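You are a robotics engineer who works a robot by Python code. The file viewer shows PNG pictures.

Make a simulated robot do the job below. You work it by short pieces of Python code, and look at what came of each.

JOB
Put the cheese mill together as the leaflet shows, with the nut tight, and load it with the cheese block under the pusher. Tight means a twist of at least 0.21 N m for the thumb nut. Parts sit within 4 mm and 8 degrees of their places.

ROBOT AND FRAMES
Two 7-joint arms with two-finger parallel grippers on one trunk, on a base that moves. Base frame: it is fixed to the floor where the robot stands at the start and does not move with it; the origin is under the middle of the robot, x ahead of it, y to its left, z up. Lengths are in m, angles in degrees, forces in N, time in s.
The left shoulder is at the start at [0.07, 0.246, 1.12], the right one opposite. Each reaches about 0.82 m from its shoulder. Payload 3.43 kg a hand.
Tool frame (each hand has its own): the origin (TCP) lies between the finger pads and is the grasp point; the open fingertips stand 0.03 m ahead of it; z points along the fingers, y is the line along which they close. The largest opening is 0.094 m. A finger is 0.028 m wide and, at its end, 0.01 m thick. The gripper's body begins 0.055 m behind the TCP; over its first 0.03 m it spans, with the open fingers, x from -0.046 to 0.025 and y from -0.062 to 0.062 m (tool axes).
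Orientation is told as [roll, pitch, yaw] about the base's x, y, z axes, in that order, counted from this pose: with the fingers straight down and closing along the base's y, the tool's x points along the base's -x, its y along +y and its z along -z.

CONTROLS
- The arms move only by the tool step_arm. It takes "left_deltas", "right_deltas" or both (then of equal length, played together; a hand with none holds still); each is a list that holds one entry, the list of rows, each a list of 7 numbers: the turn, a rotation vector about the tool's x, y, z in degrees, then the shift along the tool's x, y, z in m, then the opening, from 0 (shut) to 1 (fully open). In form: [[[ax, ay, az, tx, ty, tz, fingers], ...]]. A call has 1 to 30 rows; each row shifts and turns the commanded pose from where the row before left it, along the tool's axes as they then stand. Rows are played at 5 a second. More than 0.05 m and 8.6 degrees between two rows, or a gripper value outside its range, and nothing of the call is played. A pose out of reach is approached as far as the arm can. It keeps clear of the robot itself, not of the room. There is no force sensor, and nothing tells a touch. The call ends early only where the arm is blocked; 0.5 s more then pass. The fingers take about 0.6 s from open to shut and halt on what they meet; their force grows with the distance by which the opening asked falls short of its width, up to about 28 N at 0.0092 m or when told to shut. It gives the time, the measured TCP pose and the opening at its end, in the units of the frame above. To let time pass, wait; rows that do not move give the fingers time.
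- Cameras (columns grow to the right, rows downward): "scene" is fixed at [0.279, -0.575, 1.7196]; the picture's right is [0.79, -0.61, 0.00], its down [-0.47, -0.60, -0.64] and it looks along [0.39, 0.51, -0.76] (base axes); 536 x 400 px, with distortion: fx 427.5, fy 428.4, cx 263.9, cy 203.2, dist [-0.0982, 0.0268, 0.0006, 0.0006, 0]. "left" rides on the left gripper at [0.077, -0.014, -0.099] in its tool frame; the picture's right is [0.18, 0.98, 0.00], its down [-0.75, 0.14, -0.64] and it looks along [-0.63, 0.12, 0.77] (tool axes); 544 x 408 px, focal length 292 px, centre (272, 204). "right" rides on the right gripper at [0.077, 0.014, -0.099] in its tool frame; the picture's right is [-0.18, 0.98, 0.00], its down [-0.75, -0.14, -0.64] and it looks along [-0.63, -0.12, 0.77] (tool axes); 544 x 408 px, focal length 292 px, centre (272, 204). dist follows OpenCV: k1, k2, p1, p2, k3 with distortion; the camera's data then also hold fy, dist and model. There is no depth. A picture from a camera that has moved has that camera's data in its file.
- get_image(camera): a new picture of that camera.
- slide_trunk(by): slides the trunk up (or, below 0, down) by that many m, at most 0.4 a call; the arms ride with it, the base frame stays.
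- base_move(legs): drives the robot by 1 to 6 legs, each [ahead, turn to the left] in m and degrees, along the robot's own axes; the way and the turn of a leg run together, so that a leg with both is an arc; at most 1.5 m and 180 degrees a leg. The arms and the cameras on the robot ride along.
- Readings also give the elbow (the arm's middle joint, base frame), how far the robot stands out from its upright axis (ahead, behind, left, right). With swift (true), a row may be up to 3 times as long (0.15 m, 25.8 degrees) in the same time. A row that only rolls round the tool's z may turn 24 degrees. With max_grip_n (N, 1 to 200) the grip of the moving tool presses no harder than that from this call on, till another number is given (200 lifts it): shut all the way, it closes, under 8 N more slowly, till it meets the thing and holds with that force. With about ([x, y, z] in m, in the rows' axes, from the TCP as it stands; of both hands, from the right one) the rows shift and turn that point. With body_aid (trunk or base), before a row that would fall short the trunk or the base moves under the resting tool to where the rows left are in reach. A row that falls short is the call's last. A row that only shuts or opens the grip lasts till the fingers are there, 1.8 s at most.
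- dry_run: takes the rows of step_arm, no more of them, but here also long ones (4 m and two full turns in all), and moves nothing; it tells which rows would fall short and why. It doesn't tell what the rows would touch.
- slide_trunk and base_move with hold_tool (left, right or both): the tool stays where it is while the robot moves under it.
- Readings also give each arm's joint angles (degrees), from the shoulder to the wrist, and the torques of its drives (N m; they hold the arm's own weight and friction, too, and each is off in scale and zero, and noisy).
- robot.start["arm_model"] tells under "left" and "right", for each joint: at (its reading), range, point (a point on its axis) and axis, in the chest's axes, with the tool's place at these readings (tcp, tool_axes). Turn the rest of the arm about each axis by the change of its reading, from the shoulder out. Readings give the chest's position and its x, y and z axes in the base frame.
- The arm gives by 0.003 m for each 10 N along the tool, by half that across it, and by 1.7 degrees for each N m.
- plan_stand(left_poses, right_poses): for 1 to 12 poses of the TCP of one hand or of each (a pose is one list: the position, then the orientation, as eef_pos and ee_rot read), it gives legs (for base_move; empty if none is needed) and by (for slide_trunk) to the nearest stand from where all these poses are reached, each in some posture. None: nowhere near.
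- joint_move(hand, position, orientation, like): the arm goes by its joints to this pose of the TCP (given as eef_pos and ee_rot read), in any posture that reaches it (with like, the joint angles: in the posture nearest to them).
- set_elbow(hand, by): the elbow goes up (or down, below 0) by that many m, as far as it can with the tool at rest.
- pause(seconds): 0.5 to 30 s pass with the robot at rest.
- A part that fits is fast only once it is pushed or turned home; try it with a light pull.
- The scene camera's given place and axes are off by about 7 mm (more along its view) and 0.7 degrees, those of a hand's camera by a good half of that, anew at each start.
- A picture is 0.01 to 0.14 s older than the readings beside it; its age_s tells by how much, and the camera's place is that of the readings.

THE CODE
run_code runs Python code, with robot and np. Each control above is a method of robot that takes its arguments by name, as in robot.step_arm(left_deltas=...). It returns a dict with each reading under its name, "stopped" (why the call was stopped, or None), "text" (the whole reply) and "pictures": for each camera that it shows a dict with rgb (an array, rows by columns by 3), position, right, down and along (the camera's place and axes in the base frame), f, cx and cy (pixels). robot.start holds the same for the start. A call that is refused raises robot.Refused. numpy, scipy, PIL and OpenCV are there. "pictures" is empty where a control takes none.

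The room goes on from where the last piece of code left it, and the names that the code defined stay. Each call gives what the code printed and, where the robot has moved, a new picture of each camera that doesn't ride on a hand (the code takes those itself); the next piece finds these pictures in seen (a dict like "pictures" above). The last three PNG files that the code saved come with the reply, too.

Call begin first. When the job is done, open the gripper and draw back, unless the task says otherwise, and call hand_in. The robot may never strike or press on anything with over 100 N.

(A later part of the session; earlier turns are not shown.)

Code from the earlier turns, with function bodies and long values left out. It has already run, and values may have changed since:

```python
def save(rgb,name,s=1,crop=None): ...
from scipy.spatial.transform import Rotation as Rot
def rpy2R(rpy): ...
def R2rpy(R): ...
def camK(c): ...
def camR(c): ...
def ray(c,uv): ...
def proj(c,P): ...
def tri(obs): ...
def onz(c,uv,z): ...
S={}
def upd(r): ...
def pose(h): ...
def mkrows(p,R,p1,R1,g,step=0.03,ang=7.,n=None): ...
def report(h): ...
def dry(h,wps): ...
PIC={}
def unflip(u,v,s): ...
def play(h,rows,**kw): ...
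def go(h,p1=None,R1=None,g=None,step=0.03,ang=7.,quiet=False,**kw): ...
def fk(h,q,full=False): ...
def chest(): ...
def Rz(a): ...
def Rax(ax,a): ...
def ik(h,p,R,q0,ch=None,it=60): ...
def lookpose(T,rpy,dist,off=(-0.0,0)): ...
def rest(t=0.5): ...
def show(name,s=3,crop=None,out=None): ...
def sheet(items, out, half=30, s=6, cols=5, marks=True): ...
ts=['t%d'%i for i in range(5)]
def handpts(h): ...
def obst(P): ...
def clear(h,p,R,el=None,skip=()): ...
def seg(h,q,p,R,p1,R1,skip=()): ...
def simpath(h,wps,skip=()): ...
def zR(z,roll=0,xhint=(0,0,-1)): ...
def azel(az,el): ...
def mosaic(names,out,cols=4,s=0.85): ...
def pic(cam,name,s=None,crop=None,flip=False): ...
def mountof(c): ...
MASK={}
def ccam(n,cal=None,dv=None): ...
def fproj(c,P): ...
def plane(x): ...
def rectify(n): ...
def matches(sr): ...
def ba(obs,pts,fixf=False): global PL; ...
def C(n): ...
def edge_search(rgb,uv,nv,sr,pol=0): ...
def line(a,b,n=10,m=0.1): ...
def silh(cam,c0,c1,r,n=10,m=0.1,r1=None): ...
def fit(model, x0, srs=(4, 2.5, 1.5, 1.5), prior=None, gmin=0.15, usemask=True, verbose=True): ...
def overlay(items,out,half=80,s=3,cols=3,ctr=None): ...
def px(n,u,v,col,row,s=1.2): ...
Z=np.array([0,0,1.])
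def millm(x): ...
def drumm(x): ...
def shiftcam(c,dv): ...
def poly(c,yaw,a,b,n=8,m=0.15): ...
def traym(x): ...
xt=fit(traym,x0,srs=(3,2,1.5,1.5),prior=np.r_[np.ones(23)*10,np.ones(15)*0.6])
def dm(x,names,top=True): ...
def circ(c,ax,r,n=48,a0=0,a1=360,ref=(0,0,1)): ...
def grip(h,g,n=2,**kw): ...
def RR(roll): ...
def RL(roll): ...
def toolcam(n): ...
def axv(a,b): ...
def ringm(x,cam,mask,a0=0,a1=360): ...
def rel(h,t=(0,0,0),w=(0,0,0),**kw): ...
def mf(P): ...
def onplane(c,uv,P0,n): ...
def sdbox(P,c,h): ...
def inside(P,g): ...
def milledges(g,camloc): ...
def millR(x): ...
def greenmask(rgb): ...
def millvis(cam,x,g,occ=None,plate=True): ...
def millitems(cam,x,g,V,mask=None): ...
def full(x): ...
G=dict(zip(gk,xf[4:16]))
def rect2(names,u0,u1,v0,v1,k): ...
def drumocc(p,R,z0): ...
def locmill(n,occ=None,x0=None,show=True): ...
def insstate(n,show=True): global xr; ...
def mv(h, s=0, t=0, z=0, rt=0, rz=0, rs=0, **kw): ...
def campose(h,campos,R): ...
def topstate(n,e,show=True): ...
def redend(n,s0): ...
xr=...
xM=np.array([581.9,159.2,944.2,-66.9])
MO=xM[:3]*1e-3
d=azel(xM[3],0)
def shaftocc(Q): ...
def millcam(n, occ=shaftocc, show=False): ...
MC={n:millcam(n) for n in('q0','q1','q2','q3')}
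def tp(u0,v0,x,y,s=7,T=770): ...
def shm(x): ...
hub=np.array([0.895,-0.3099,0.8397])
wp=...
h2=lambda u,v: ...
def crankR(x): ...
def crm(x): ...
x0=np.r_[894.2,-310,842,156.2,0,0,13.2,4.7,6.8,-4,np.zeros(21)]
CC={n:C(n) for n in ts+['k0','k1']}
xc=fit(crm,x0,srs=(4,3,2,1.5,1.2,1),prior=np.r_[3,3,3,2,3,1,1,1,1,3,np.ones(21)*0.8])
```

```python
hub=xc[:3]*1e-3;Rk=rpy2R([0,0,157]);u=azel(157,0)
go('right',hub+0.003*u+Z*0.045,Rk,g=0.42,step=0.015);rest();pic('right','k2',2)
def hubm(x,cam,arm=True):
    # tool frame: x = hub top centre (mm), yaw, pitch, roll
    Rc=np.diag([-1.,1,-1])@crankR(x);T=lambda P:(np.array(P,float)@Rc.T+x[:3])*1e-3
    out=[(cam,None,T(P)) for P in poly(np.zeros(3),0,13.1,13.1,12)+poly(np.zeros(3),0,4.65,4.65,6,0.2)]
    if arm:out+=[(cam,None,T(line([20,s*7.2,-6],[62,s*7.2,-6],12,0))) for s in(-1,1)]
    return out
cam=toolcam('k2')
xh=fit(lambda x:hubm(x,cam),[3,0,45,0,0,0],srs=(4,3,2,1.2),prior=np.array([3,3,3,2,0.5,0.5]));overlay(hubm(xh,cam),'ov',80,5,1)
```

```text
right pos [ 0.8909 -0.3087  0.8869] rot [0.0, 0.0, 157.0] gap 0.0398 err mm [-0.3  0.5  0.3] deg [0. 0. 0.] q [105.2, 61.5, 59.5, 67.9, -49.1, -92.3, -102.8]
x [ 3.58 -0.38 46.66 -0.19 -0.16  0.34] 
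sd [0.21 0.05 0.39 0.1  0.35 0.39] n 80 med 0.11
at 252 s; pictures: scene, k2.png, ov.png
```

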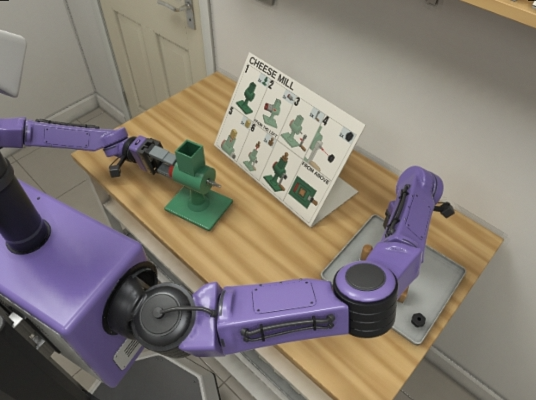

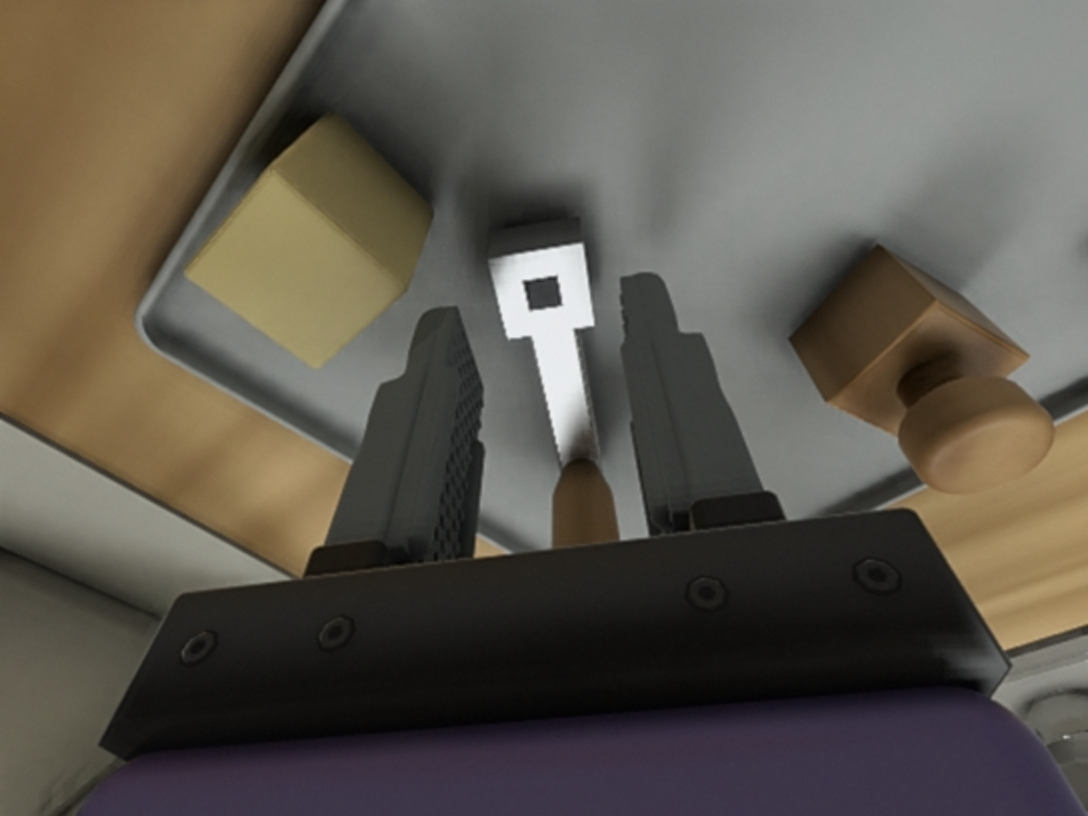

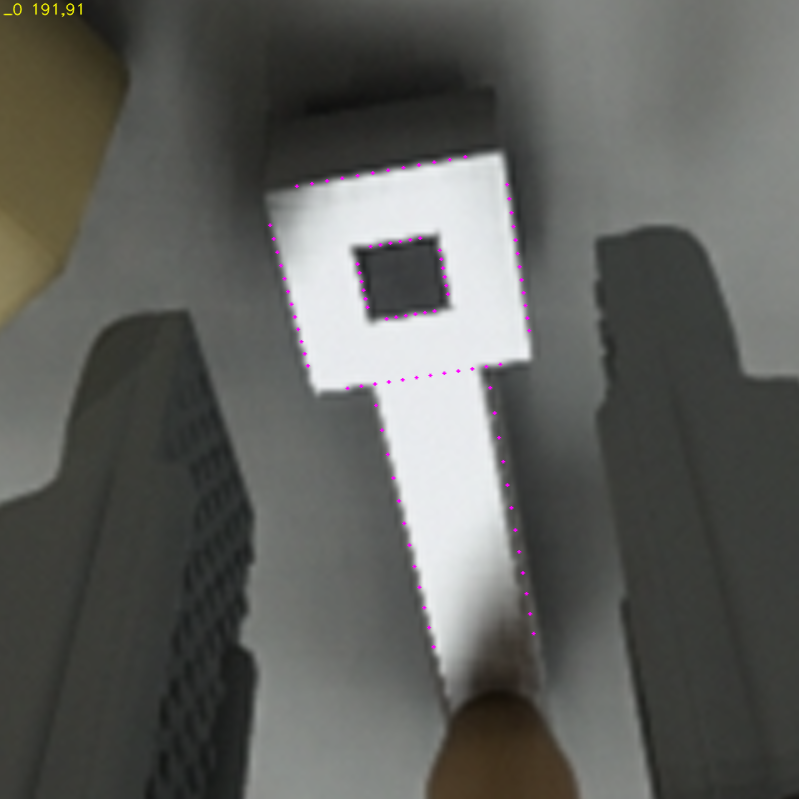

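```python
rel('right',(0,-0.4,27.3),step=0.005);rest();pic('right','k3');cam=toolcam('k3')
xh=fit(lambda x:hubm(x,cam),[3.3,0,19,0,0,0],srs=(4,3,2,1.2),prior=np.array([3,3,3,2,0.5,0.5]))
grip('right',0,max_grip_n=15);grip('right',0,max_grip_n=200)
rel('right',(0,0,-20),step=0.005);rel('right',(0,0,-60),step=0.015);rest();pic('right','k4',2);cam=toolcam('k4')
xh=fit(lambda x:hubm(x,cam),xh,srs=(4,3,2,1.2),prior=np.array([3,3,3,2,2,0.5]));overlay(hubm(xh,cam),'ov',80,5,1)
```

```text
right pos [ 0.8895 -0.3086  0.8604] rot [0.0, 0.0, 157.0] gap 0.0398 err mm [-1.8  0.2  1.1] deg [0. 0. 0.] q [102.4, 60.6, 58.6, 66.9, -50.1, -87.9, -104.8]
x [ 3.78  0.01 19.57  0.02  0.08  0.47] 
sd [0.19 0.05 0.29 0.1  0.29 0.34] n 83 med 0.15
right pos [ 0.89   -0.3083  0.8606] rot [0.1, 0.0, 157.1] gap 0.0257 err mm [-1.3  0.5  1.3] deg [-0.1  0.   0.1] q [102.4, 60.4, 58.6, 66.8, -50.1, -88.0, -104.8]
right pos [ 0.8899 -0.3085  0.8606] rot [0.1, 0.0, 157.1] gap 0.0251 err mm [-1.4  0.3  1.3] deg [-0.1  0.   0.1] q [102.4, 60.4, 58.6, 66.8, -50.1, -88.0, -104.9]
right pos [ 0.8892 -0.3091  0.8794] rot [0.1, 0.1, 157.1] gap 0.0251 err mm [-2.1 -0.3  0.1] deg [-0.1 -0.1  0.1] q [105.2, 61.3, 58.2, 68.1, -49.4, -90.7, -103.4]
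right pos [ 0.8891 -0.3077  0.9392] rot [0.1, 0.1, 157.1] gap 0.0251 err mm [-2.2  1.1 -0.1] deg [-0.1 -0.1  0.1] q [108.9, 62.6, 62.9, 68.9, -47.1, -101.0, -98.3]
x [ 2.99 -0.33 20.07  0.43  1.19  0.92] 
sd [0.25 0.06 0.38 0.11 0.4  0.35] n 72 med 0.23
at 260 s; pictures: scene, k4.png, ov.png
```

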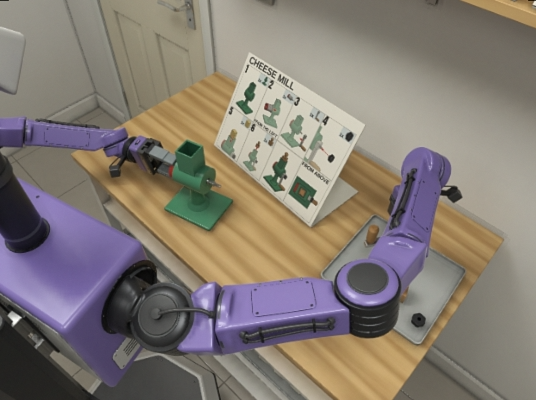

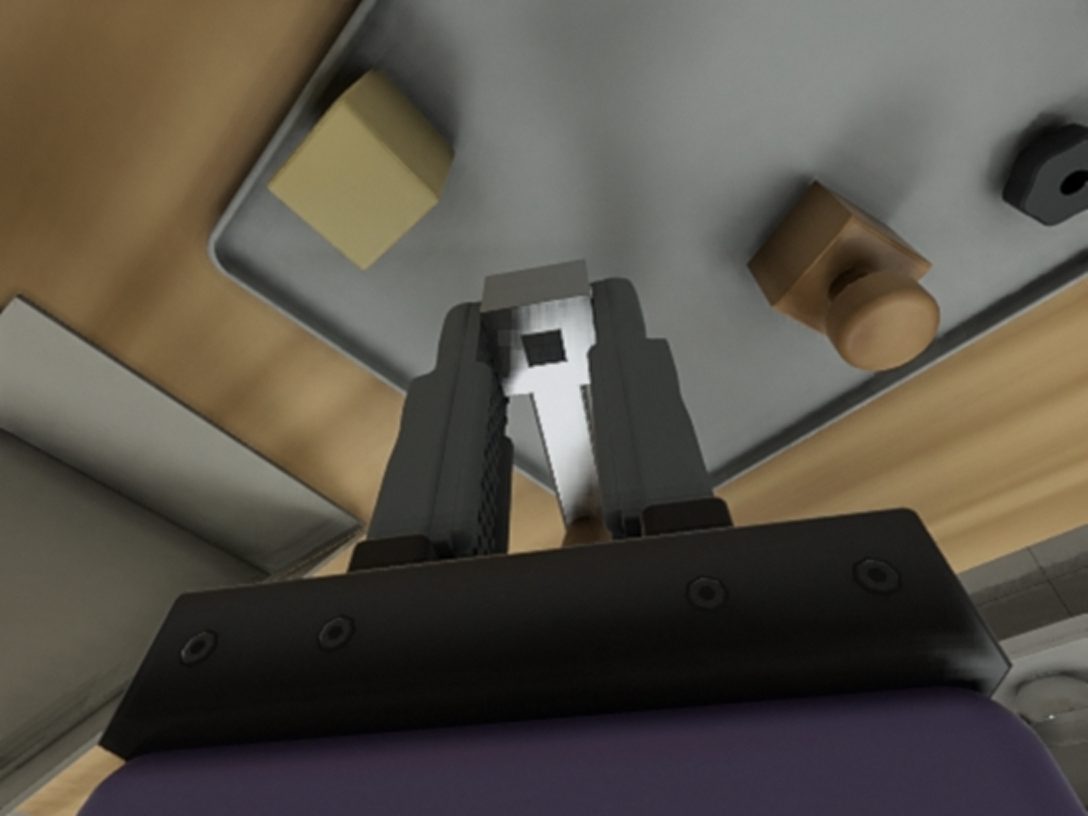

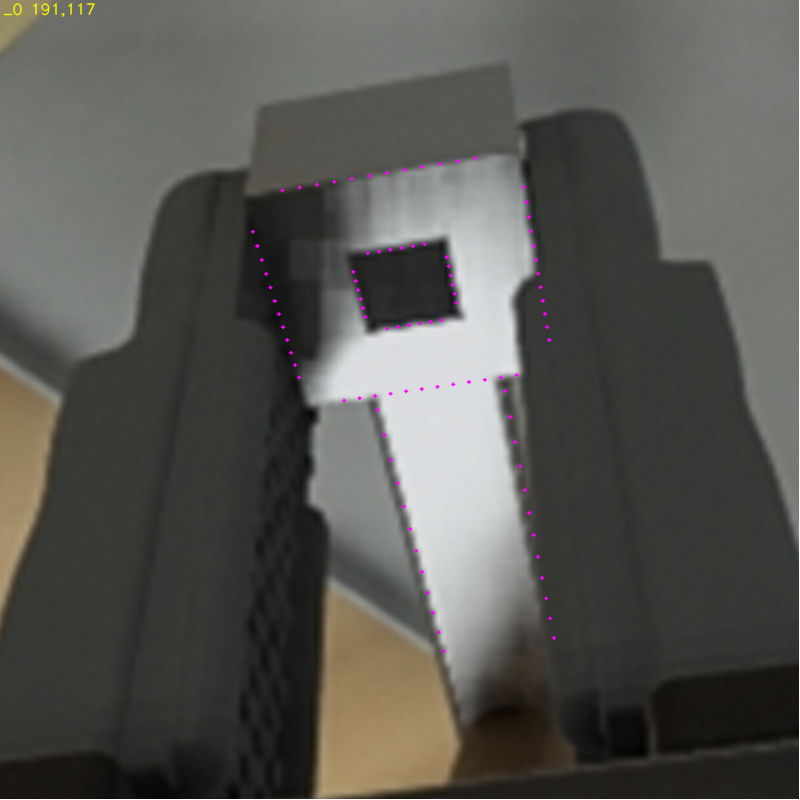

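```python
wb=[wp[3],wp[2],wp[1],(MO+0.22*d+0.02*Z,RR(170)),(MO+0.185*d-0.0035*Z,RR(180))]
simpath('right',wb)
for w in wb:go('right',*w,step=0.02,ang=6)
rest();pic('right','k5',2)
sheet([(n,(278,200)) for n in('k3','k4','k5')],'sh',80,4,3)
```

```text
[ 0.88 -0.31  1.03] [  0.   0. 130.] q [ 122.   62.   60.   68.  -38. -115.  -65.] err 0.0000 clear -0.016 tray jump 11 elbow [ 0.57 -0.44  1.19]
[ 0.8  -0.27  1.08] [ 0.  0. 70.] q [ 143.   66.   47.   90.  -30. -120.   12.] err 0.0000 clear 0.036 tray jump 11 elbow [ 0.53 -0.47  1.22]
[ 0.688 -0.089  1.064] [55.  8. 17.] q [139.  73.  44. 109.  -5. -74.  47.] err 0.0000 clear 0.066 tray jump 9 elbow [ 0.53 -0.49  1.19]
[ 0.668 -0.043  0.964] [90. 80. 23.] q [108.  64.  42. 103.  42. -71.  61.] err 0.0000 clear 0.036 tray jump 5 elbow [ 0.57 -0.45  1.14]
[ 0.654 -0.011  0.941] [67. 90.  0.] q [104.  58.  42. 103.  47. -67.  63.] err 0.0000 clear 0.057 tray jump 3 elbow [ 0.59 -0.42  1.14]
right pos [ 0.8783 -0.307   1.0319] rot [0.2, 0.2, 129.9] gap 0.0251 err mm [-1.7  3.   1.9] deg [-0.3  0.  -0.1] q [123.4, 61.5, 57.4, 69.4, -37.5, -113.9, -64.7]
right pos [ 0.7967 -0.2679  1.0801] rot [0.0, 0.4, 70.0] gap 0.0251 err mm [-3.3  2.1  0.1] deg [-0.4  0.1 -0. ] q [144.6, 65.8, 45.4, 91.0, -29.6, -119.8, 12.6]
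right pos [ 0.6862 -0.0891  1.0644] rot [54.7, 8.3, 16.9] gap 0.0251 err mm [-1.6  0.1  0.2] deg [ 0.1  0.1 -0.3] q [141.5, 71.8, 40.5, 109.1, -3.7, -73.4, 46.1]
right pos [ 0.6663 -0.0432  0.964 ] rot [88.7, 80.1, 21.4] gap 0.0251 err mm [-1.9 -0.  -0.2] deg [-0.2  0.  -0.4] q [110.5, 64.1, 39.3, 104.6, 42.7, -69.8, 60.0]
right pos [ 0.6533 -0.0094  0.9399] rot [-43.2, 89.9, -110.4] gap 0.0251 err mm [-1.2  1.6 -0.8] deg [-0.1  0.  -0.3] q [105.4, 57.5, 40.6, 103.8, 48.0, -66.3, 61.8]
at 272 s; pictures: scene, k5.png, sh.png
```

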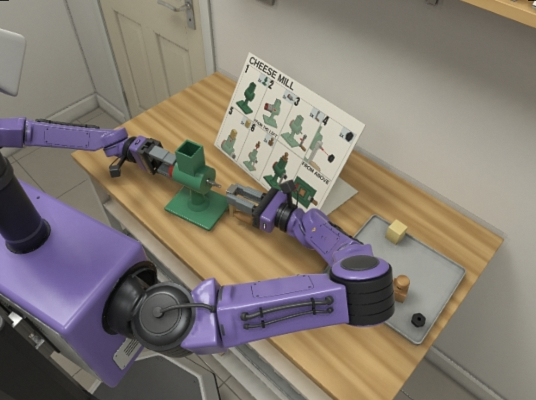

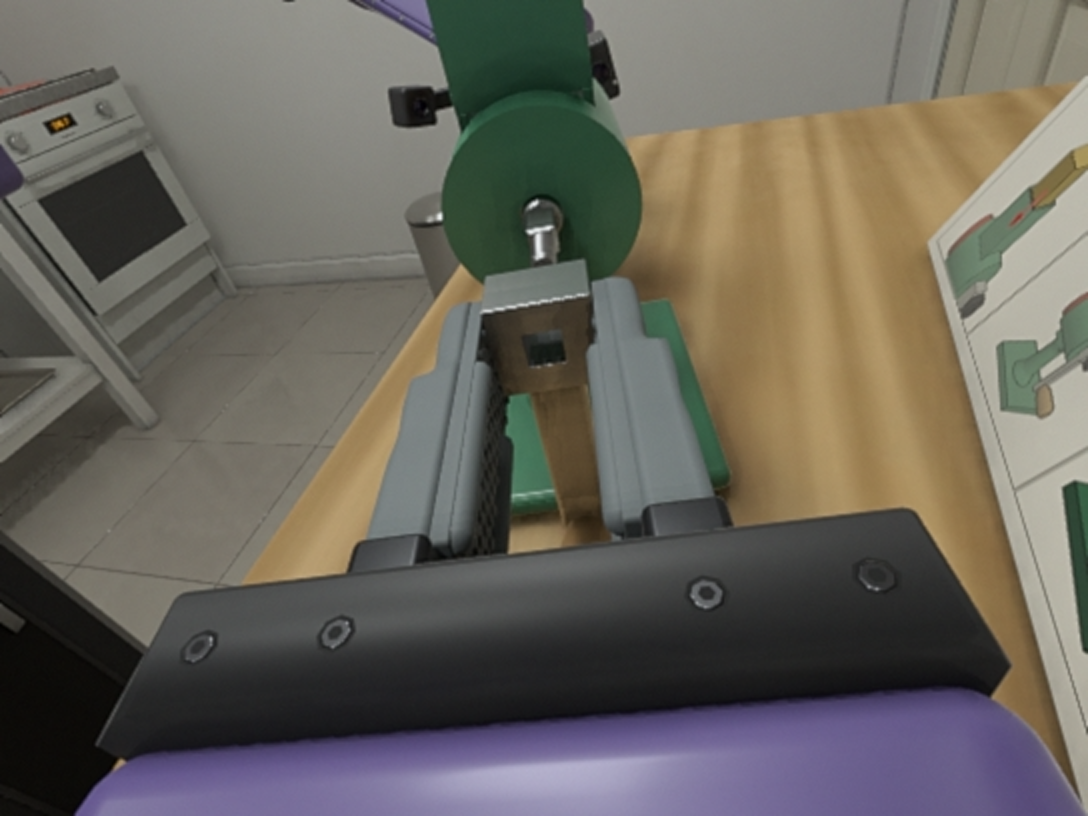

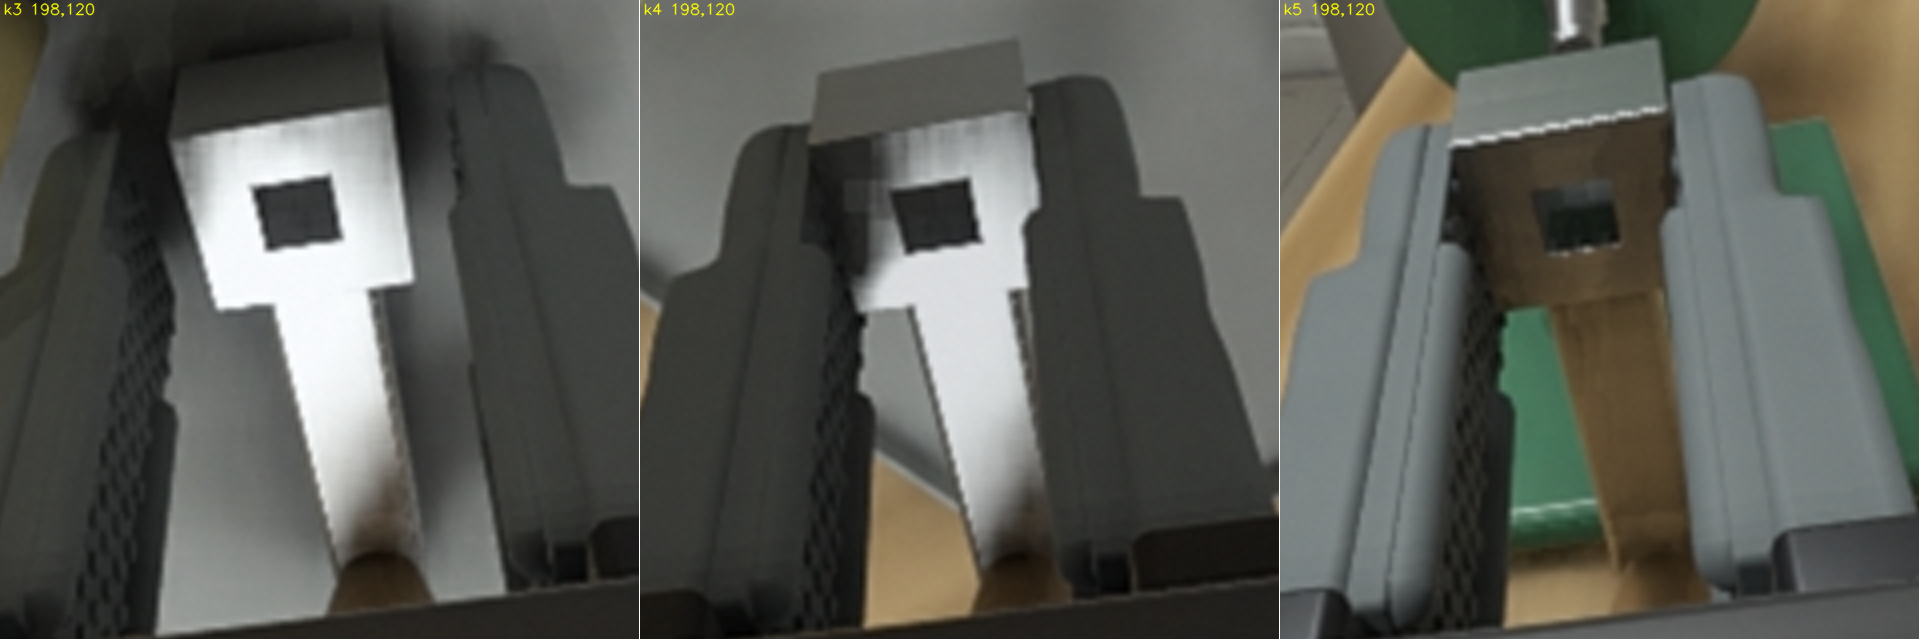

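```python
HUB=np.array([3.5,-0.2,19.3]);TIP=np.array([121.2,0.2,-0.9])
def handocc(h,hw):
    p,R=pose(h)
    def f(Q):
        q=(Q-p)@R;return shaftocc(Q)|((abs(q[...,0])<0.019)&(abs(q[...,1])<hw)&(q[...,2]<0.038)&(q[...,2]>-0.06))|((q[...,0]<0)&(q[...,0]>-0.095)&(abs(q[...,1])<0.012)&(q[...,2]<0.038)&(q[...,2]>-0.03))
    return f
def kstate(n,show=False):
    c=MC[n]=millcam(n,handocc('right',0.032),show);p,R=c['tool']
    o=p*1e3+R@HUB;i=o+R[:,2]*16
    w=np.degrees(Rot.from_matrix(R@np.array([[0,0,1.],[0,1,0],[-1,0,0]])).as_rotvec())
    print('hub outer',np.round(o,2),'inner',np.round(i,2),'rot s,t,z',np.round(w,2),'torq',S['right_joint torques']);return o,i,w
o,i,w=kstate('k5',True)
mv('right',126.5-i[0]+6,TIP[1]-i[1],TIP[2]-i[2],rs=-w[0],rt=-w[1],rz=-w[2],step=0.004)
mv('right',-6,step=0.002);rest();pic('right','k6');o,i,w=kstate('k6',True)
```

```text
x [581.6  158.82 944.87 -66.76] 
sd [0.16 0.25 0.07 0.09] n 58 med 0.10
hub outer [164.58  -0.25  -1.23] inner [148.58  -0.14  -1.26] rot s,t,z [ 0.06 -0.1  -0.36] torq [14.06, -2.13, 7.77, -0.1, 0.75, -0.56, 0.04]
right pos [0.6467 0.0048 0.9406] rot [-137.4, 89.7, 156.0] gap 0.0251 err mm [-1.8  0.8 -0.5] deg [ 0.1  0.2 -0.1] q [104.3, 55.4, 41.9, 103.8, 49.1, -65.0, 60.6]
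right pos [0.6456 0.0107 0.9421] rot [-130.1, 89.7, 163.3] gap 0.0251 err mm [-0.5  1.2  1. ] deg [ 0.   0.2 -0.1] q [104.1, 54.7, 42.3, 103.9, 49.5, -64.1, 60.1]
x [580.46 159.59 944.98 -66.81] 
sd [0.17 0.24 0.08 0.1 ] n 57 med 0.13
hub outer [142.86   0.97   1.01] inner [126.86   0.93   1.05] rot s,t,z [-0.07  0.15  0.13] torq [14.51, -1.83, 7.62, -0.39, 0.7, -0.58, 0.01]
at 275 s; pictures: scene, ov_k5.png, ov_k6.png
```

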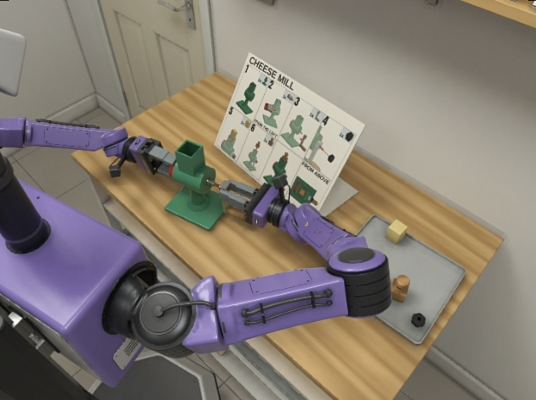

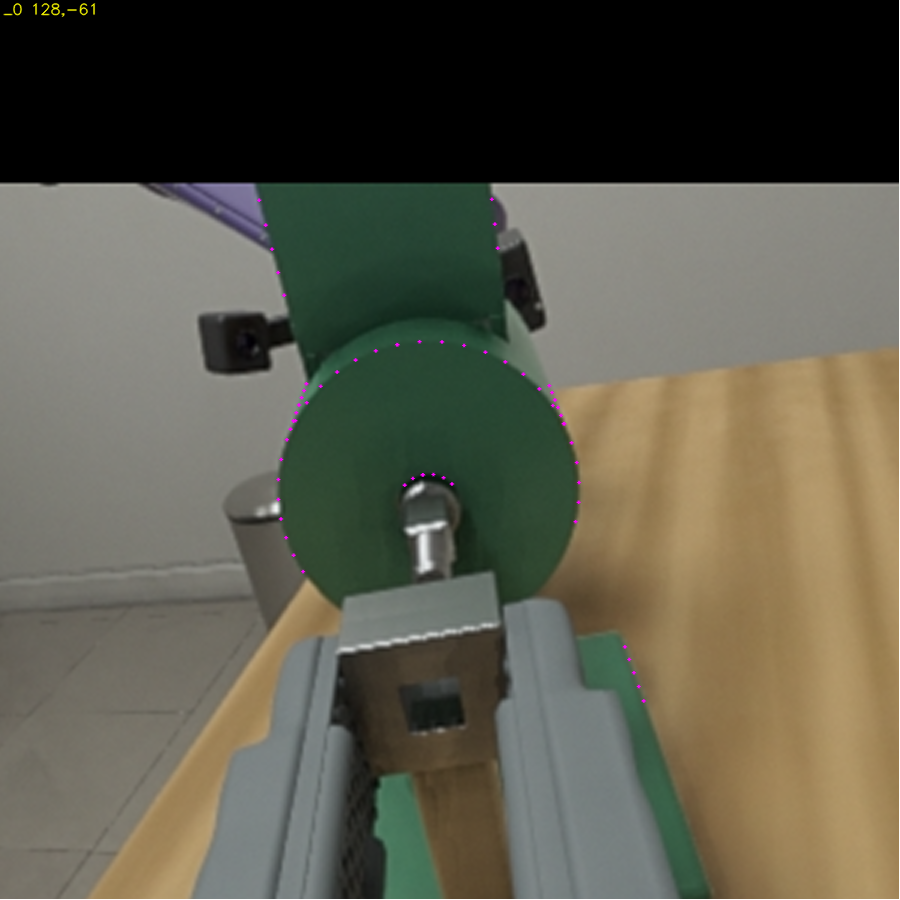

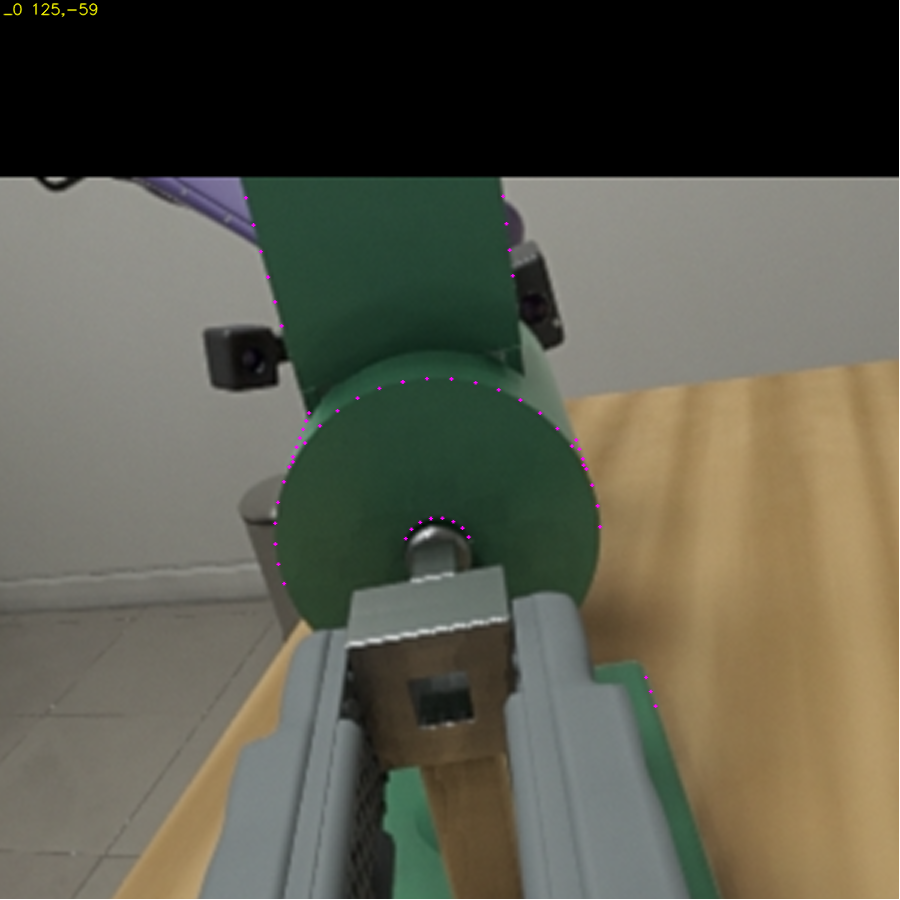

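```python
for k in range(5):
    et,ez=TIP[1]-i[1],TIP[2]-i[2]
    if k and max(abs(et),abs(ez))<0.45:break
    mv('right',-min(1.0,max(0,i[0]-123.5)),0.7*et,0.7*ez,step=0.001,quiet=True);rest();pic('right','k7');o,i,w=kstate('k7')
```

```text
x [580.65 157.73 944.91 -66.77] 
sd [0.17 0.24 0.08 0.09] n 54 med 0.08
hub outer [142.   -0.4  -0.3] inner [126.    -0.42  -0.27] rot s,t,z [-0.09  0.11  0.09] torq [14.46, -2.14, 7.78, -0.16, 0.7, -0.55, 0.05]
x [581.12 159.6  944.45 -66.76] 
sd [0.17 0.24 0.07 0.1 ] n 56 med 0.15
hub outer [140.27   0.1   -0.63] inner [124.27   0.09  -0.59] rot s,t,z [-0.21  0.15  0.02] torq [14.21, -2.0, 7.67, 0.08, 0.68, -0.58, 0.02]
at 277 s; pictures: scene
```

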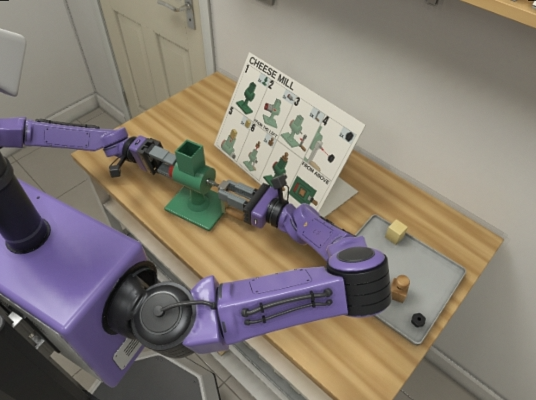

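```python
def lstate(n):
    pic('left',n);cam=toolcam(n)
    y=fit(lambda x:ringm(x,cam,None)[:2]+ringm(x,cam,None)[3:4],[0,0,18.8,0,0,*xr[5:]],srs=(3,2,1.5),prior=np.array([3,3,3,.3,.3,.05,.05,.3]),verbose=False)
    p,R=C(n)['tool'];c=C(n);V=millvis(c,xM,G,drumocc(p,R,y[2]*1e-3));V=[(k,r) for k,r in V if not 6<=k<14]
    x=fit(lambda x:millitems(c,x,G,V),xM,srs=(4,2.5,1.5,1.2),prior=np.array([3,3,3,.3]),verbose=False)
    e=millR(x).T@((p+R@(y[:3]*1e-3))*1e3-x[:3]);print('  LEFT ring in hand',np.round(y[:3],2),'ring in mill',np.round(e,2),'mill',np.round(x,1),S['left_joint torques']);return e
lstate('L0')
mv('right',-8,step=0.001);rest();pic('right','k8',2);o,i,w=kstate('k8');lstate('L1');
```

```text
LEFT ring in hand [-0.56  0.13 18.95] ring in mill [-15.01  -0.9   -0.03] mill [581.4 159.  942.9 -66.9] [12.04, 1.13, 7.27, 1.89, 0.32, 0.01, -0.14]
right pos [0.64   0.0192 0.9393] rot [-129.6, 89.8, 163.8] gap 0.0251 err mm [-2.1  0.6  0.1] deg [-0.   0.1 -0.1] q [103.3, 53.6, 43.0, 104.3, 50.1, -62.7, 58.6]
x [581.47 160.5  944.47 -66.87] 
sd [0.15 0.25 0.08 0.09] n 53 med 0.10
hub outer [133.78  -0.44  -1.  ] inner [117.78  -0.46  -0.96] rot s,t,z [-0.15  0.13  0.08] torq [14.43, -1.41, 7.71, -0.23, 0.66, -0.59, 0.04]
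  LEFT ring in hand [-0.51  0.12 18.89] ring in mill [-14.81  -0.88  -0.03] mill [581.2 159.2 942.9 -66.9] [12.03, 1.17, 7.32, 1.86, 0.31, 0.02, -0.16]
at 280 s; pictures: scene, k8.png
```

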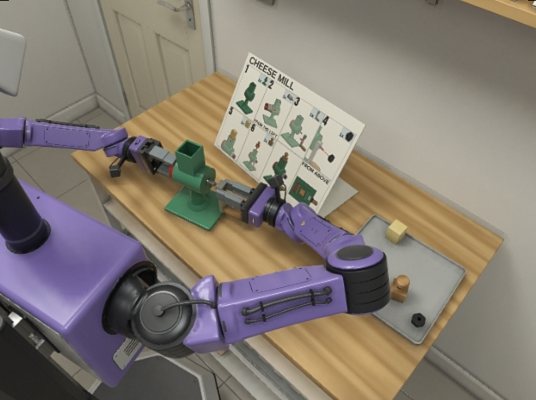

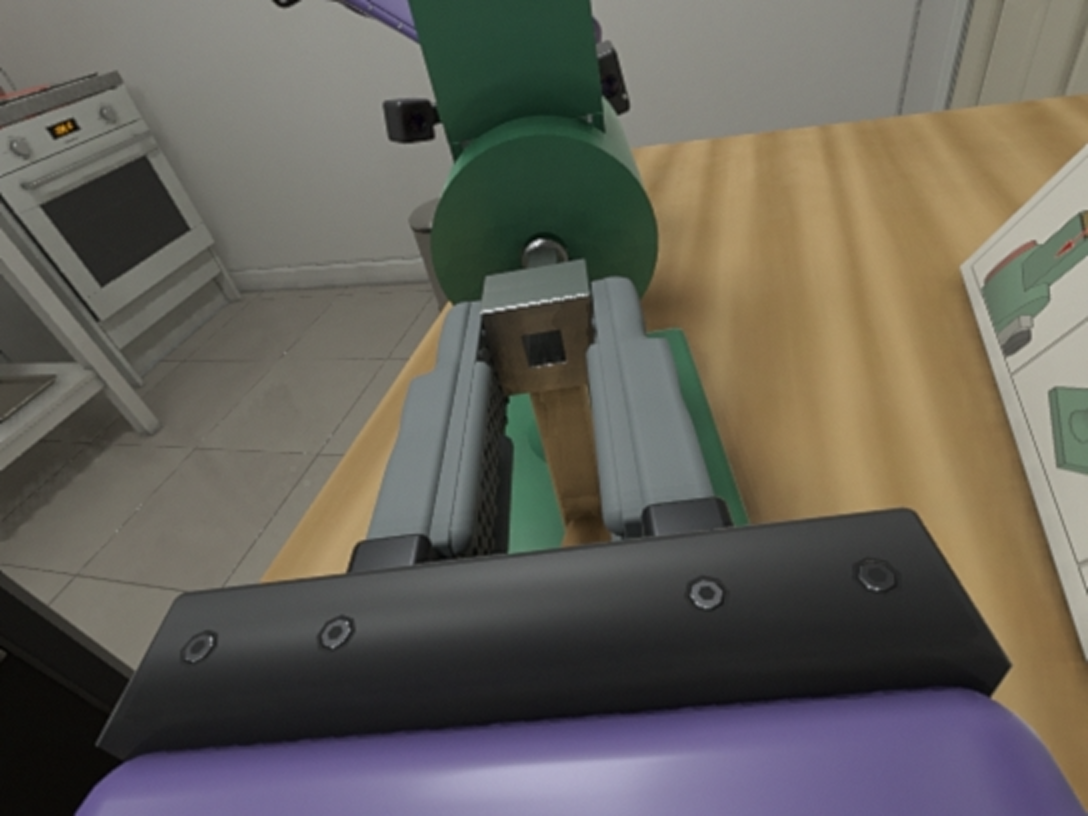

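```python
mv('right',-12.5,0.4,0,step=0.0012);rest();pic('right','k9');o,i,w=kstate('k9');lstate('L2')
sheet([(n,(272,170)) for n in('k8','k9')],'sh',35,10,2)
```

```text
right pos [0.6366 0.0304 0.9404] rot [-136.2, 89.8, 157.1] gap 0.0251 err mm [-1.   0.1  1.2] deg [ 0.   0.1 -0.2] q [102.6, 52.1, 44.0, 104.5, 51.0, -61.1, 57.2]
x [581.57 159.47 944.11 -66.89] 
sd [0.27 0.29 0.09 0.15] n 39 med 0.13
hub outer [120.74   0.05  -1.11] inner [104.74  -0.01  -1.04] rot s,t,z [-0.12  0.24  0.21] torq [14.5, -1.53, 7.55, 0.01, 0.68, -0.62, 0.01]
  LEFT ring in hand [-0.58  0.14 18.97] ring in mill [-14.81  -0.83  -0.04] mill [581.3 159.1 942.9 -66.9] [12.07, 1.15, 7.23, 1.89, 0.31, 0.02, -0.14]
at 283 s; pictures: scene, sh.png
```

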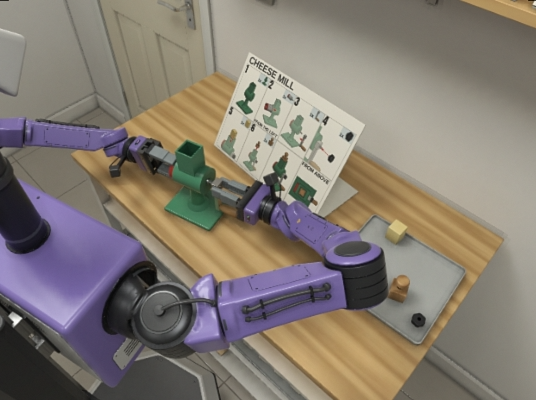

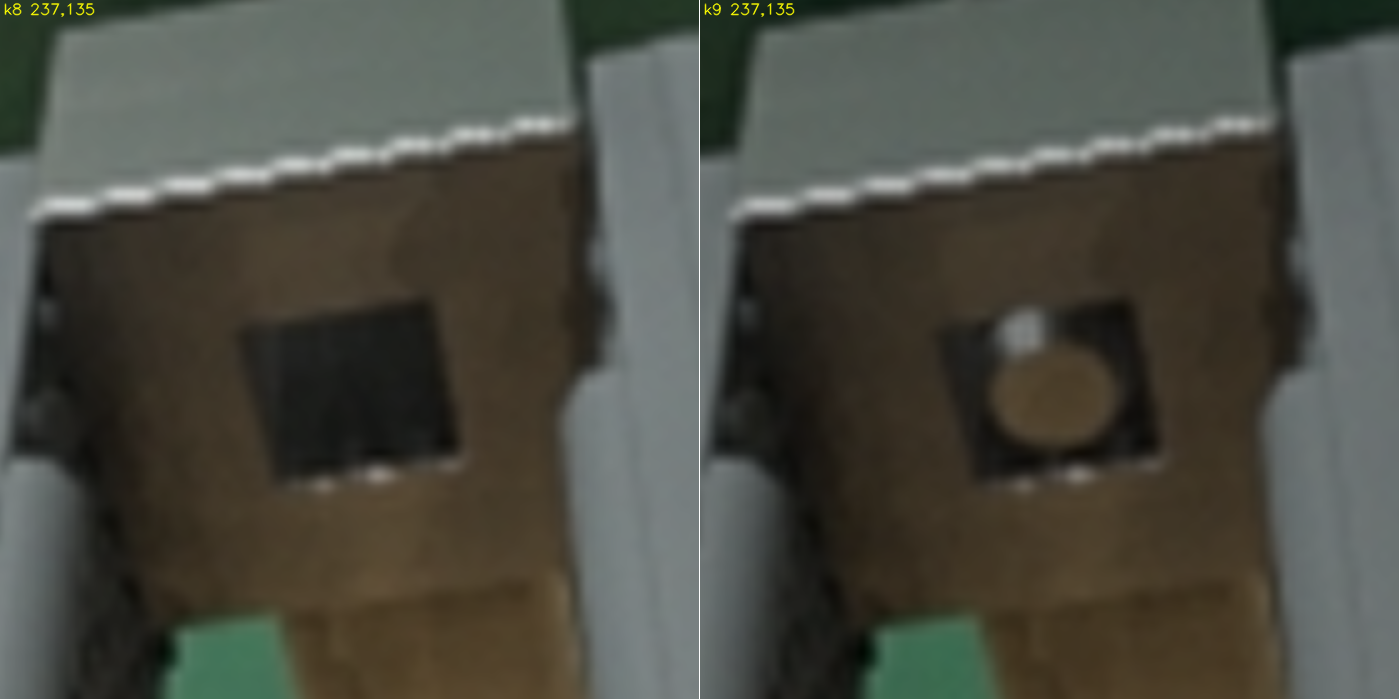

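```python
mv('right',-5,0,0,step=0.0008);rest();pic('right','k10');o,i,w=kstate('k10');lstate('L3')
sheet([(n,(272,170)) for n in('k9','k10')],'sh',35,10,2)
```

```text
right pos [0.6338 0.0346 0.9402] rot [-143.3, 89.7, 150.0] gap 0.0251 err mm [-1.8 -0.3  1. ] deg [ 0.1  0.2 -0.2] q [102.2, 51.6, 44.5, 104.5, 51.4, -60.4, 56.6]
x [580.49 159.57 944.09 -66.81] 
sd [0.26 0.27 0.09 0.15] n 37 med 0.08
hub outer [115.7   -0.24  -1.19] inner [99.7  -0.26 -1.11] rot s,t,z [-0.14  0.29  0.08] torq [13.8, -1.7, 7.27, 0.44, 0.36, -0.59, 0.03]
  LEFT ring in hand [-0.57  0.14 18.95] ring in mill [-14.84  -0.84  -0.03] mill [581.3 159.2 942.9 -66.9] [11.95, 0.54, 7.31, 1.72, 0.33, 0.01, -0.12]
at 285 s; pictures: scene, sh.png
```

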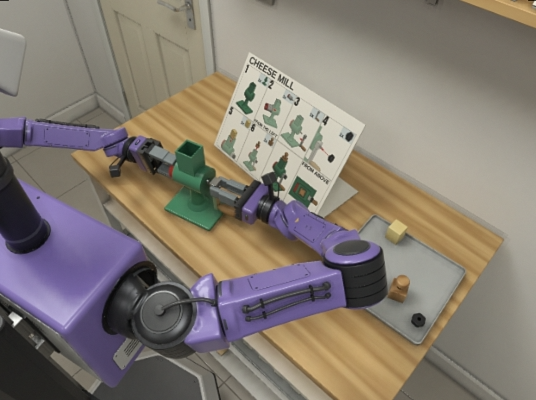

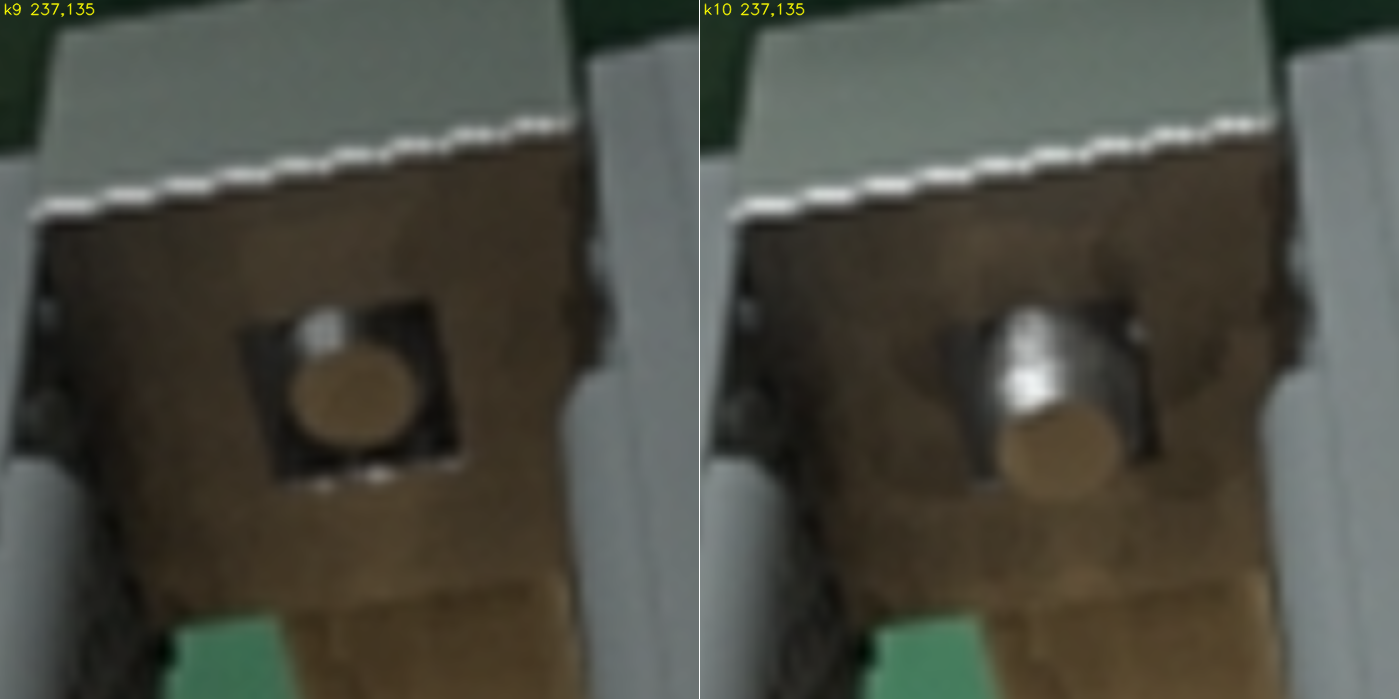

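```python
mv('right',-10,0.2,0.1,step=0.001);rest();pic('right','k11');o,i,w=kstate('k11');lstate('L4')
for k in range(3):
    mv('right',-1.5,step=0.0008,quiet=True);rest();pic('right','k%d'%(12+k));o,i,w=kstate('k%d'%(12+k));e=lstate('L5')
    if e[0]<-15.4:break
sheet([(n,(272,175)) for n in['k%d'%j for j in range(11,13+k)]],'sh',35,7,4)
```

```text
right pos [0.6304 0.0437 0.9395] rot [-146.2, 89.7, 147.1] gap 0.0251 err mm [-1.5 -0.5  0.2] deg [ 0.1  0.2 -0.2] q [101.6, 50.4, 45.3, 104.6, 52.1, -59.2, 55.5]
x [581.24 158.74 945.16 -66.73] 
sd [0.28 0.25 0.09 0.15] n 37 med 0.10
hub outer [106.2   -0.34  -1.13] inner [90.2  -0.34 -1.03] rot s,t,z [-0.11  0.36 -0.01] torq [14.05, -1.76, 7.03, 0.18, 0.41, -0.5, 0.02]
  LEFT ring in hand [-0.56  0.14 18.97] ring in mill [-14.74  -0.88  -0.01] mill [581.2 159.3 942.9 -66.9] [11.86, 0.92, 7.32, 2.01, 0.34, 0.01, -0.12]
x [581.18 158.81 945.21 -66.69] 
sd [0.27 0.25 0.09 0.15] n 38 med 0.12
hub outer [105.78  -0.27  -1.1 ] inner [89.79 -0.27 -0.99] rot s,t,z [-0.08  0.39  0.  ] torq [14.04, -2.78, 7.73, 0.4, 0.52, -0.34, 0.03]
  LEFT ring in hand [-0.58  0.14 18.99] ring in mill [-14.93  -0.94   0.06] mill [581.4 159.1 942.8 -66.9] [12.15, 0.83, 7.3, 2.28, 0.32, 0.01, -0.12]
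x [581.15 158.74 945.18 -66.71] 
sd [0.27 0.25 0.09 0.15] n 38 med 0.13
hub outer [105.7   -0.27  -1.13] inner [89.7  -0.26 -1.01] rot s,t,z [-0.08  0.42 -0.04] torq [13.82, -3.26, 7.92, 1.1, 0.39, -0.38, 0.06]
  LEFT ring in hand [-0.57  0.14 18.97] ring in mill [-14.8   -0.85   0.1 ] mill [581.3 159.3 942.8 -66.9] [12.0, 0.21, 7.2, 2.29, 0.35, 0.03, -0.12]
x [581.5  158.93 945.06 -66.87] 
sd [0.27 0.24 0.08 0.15] n 38 med 0.08
hub outer [105.78  -0.23  -1.12] inner [89.78 -0.26 -1.  ] rot s,t,z [-0.08  0.41  0.09] torq [12.78, -4.18, 7.19, 1.77, 0.01, -0.24, 0.04]
  LEFT ring in hand [-0.57  0.14 18.95] ring in mill [-14.66  -0.79   0.19] mill [581.  159.5 942.8 -66.9] [11.98, 0.17, 7.22, 2.53, 0.3, 0.03, -0.1]
at 291 s; pictures: scene, sh.png
```

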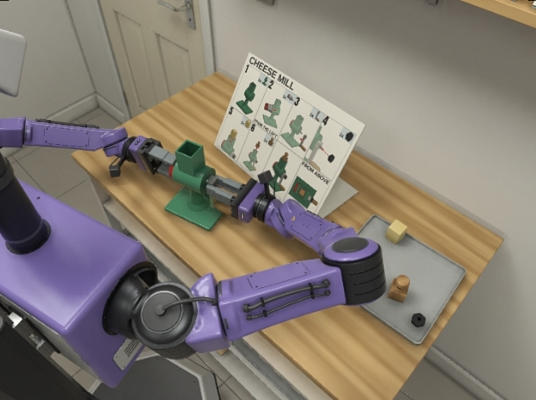

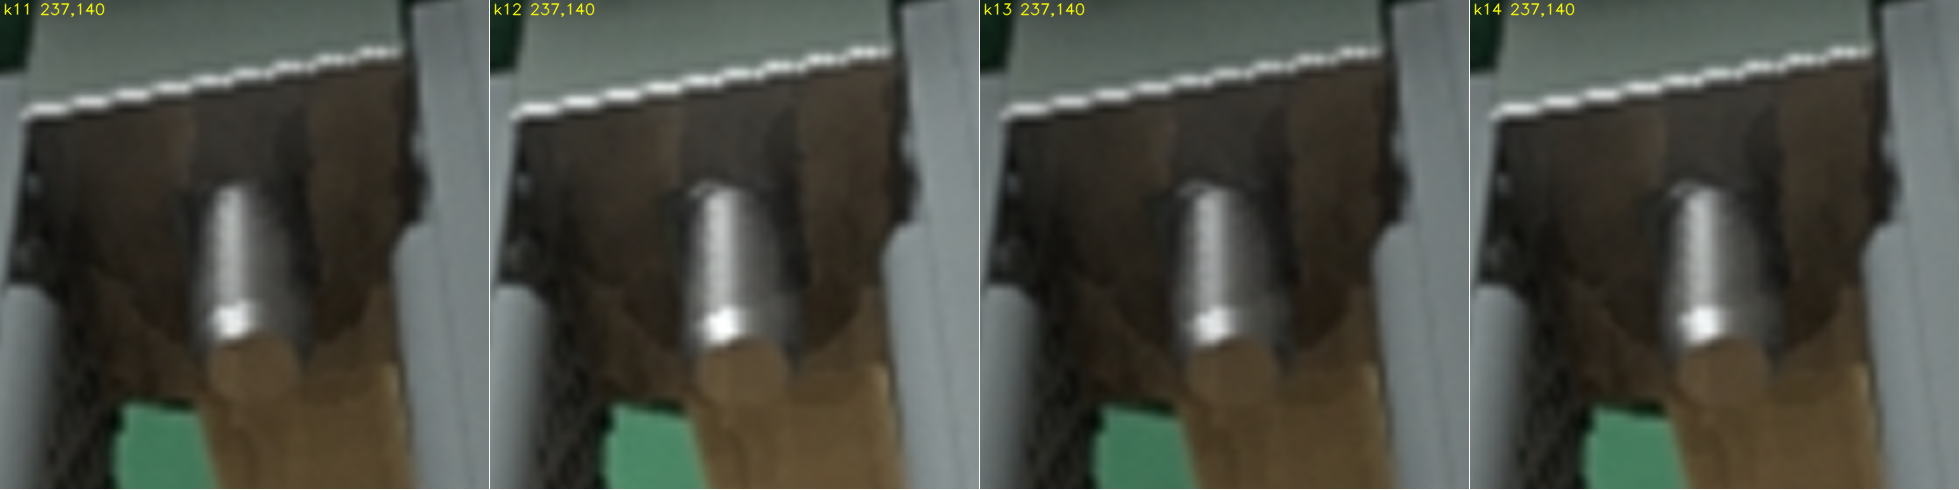

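```python
mv('right',3.5,step=0.002);grip('right',0.5);mv('right',20,step=0.004);mv('right',40,step=0.01);rest();pic('right','k15',2)
go('right',MO+0.17*d,RR(90),g=1);rest();pic('right','k16',2);lstate('L6');
```

```text
right pos [0.6307 0.0442 0.9389] rot [-163.8, 89.6, 129.6] gap 0.0251 err mm [-0.8 -0.9 -0.4] deg [ 0.2  0.2 -0.1] q [101.3, 50.2, 45.5, 104.4, 52.2, -59.4, 55.5]
right pos [0.6305 0.0455 0.9384] rot [67.5, 89.9, 0.9] gap 0.0474 err mm [-1.   0.4 -0.9] deg [-0.1 -0.2 -0.1] q [101.5, 49.9, 45.3, 104.3, 51.9, -59.0, 55.3]
right pos [0.6374 0.027  0.9392] rot [68.6, 89.9, 1.9] gap 0.0474 err mm [-2.   0.3 -0.1] deg [-0.1 -0.2 -0.2] q [102.9, 52.6, 43.6, 104.4, 50.5, -61.6, 57.5]
right pos [ 0.6519 -0.0097  0.9407] rot [72.1, 89.9, 5.5] gap 0.0474 err mm [-3.2  0.4  1.4] deg [-0.1 -0.2 -0.1] q [105.2, 57.0, 40.7, 103.4, 48.0, -66.9, 62.0]
right pos [0.6456 0.0027 0.9456] rot [89.7, -0.3, 23.0] gap 0.0943 err mm [-3.  -0.1  1.4] deg [-0.2 -0.4 -0.1] q [94.5, 61.6, 55.9, 105.2, 36.5, -60.4, -23.0]
  LEFT ring in hand [-0.56  0.13 18.96] ring in mill [-15.08  -0.96  -0.1 ] mill [581.5 159.  942.9 -67. ] [12.15, 1.2, 7.38, 1.87, 0.37, -0.02, -0.14]
at 299 s; pictures: scene, k15.png, k16.png
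```

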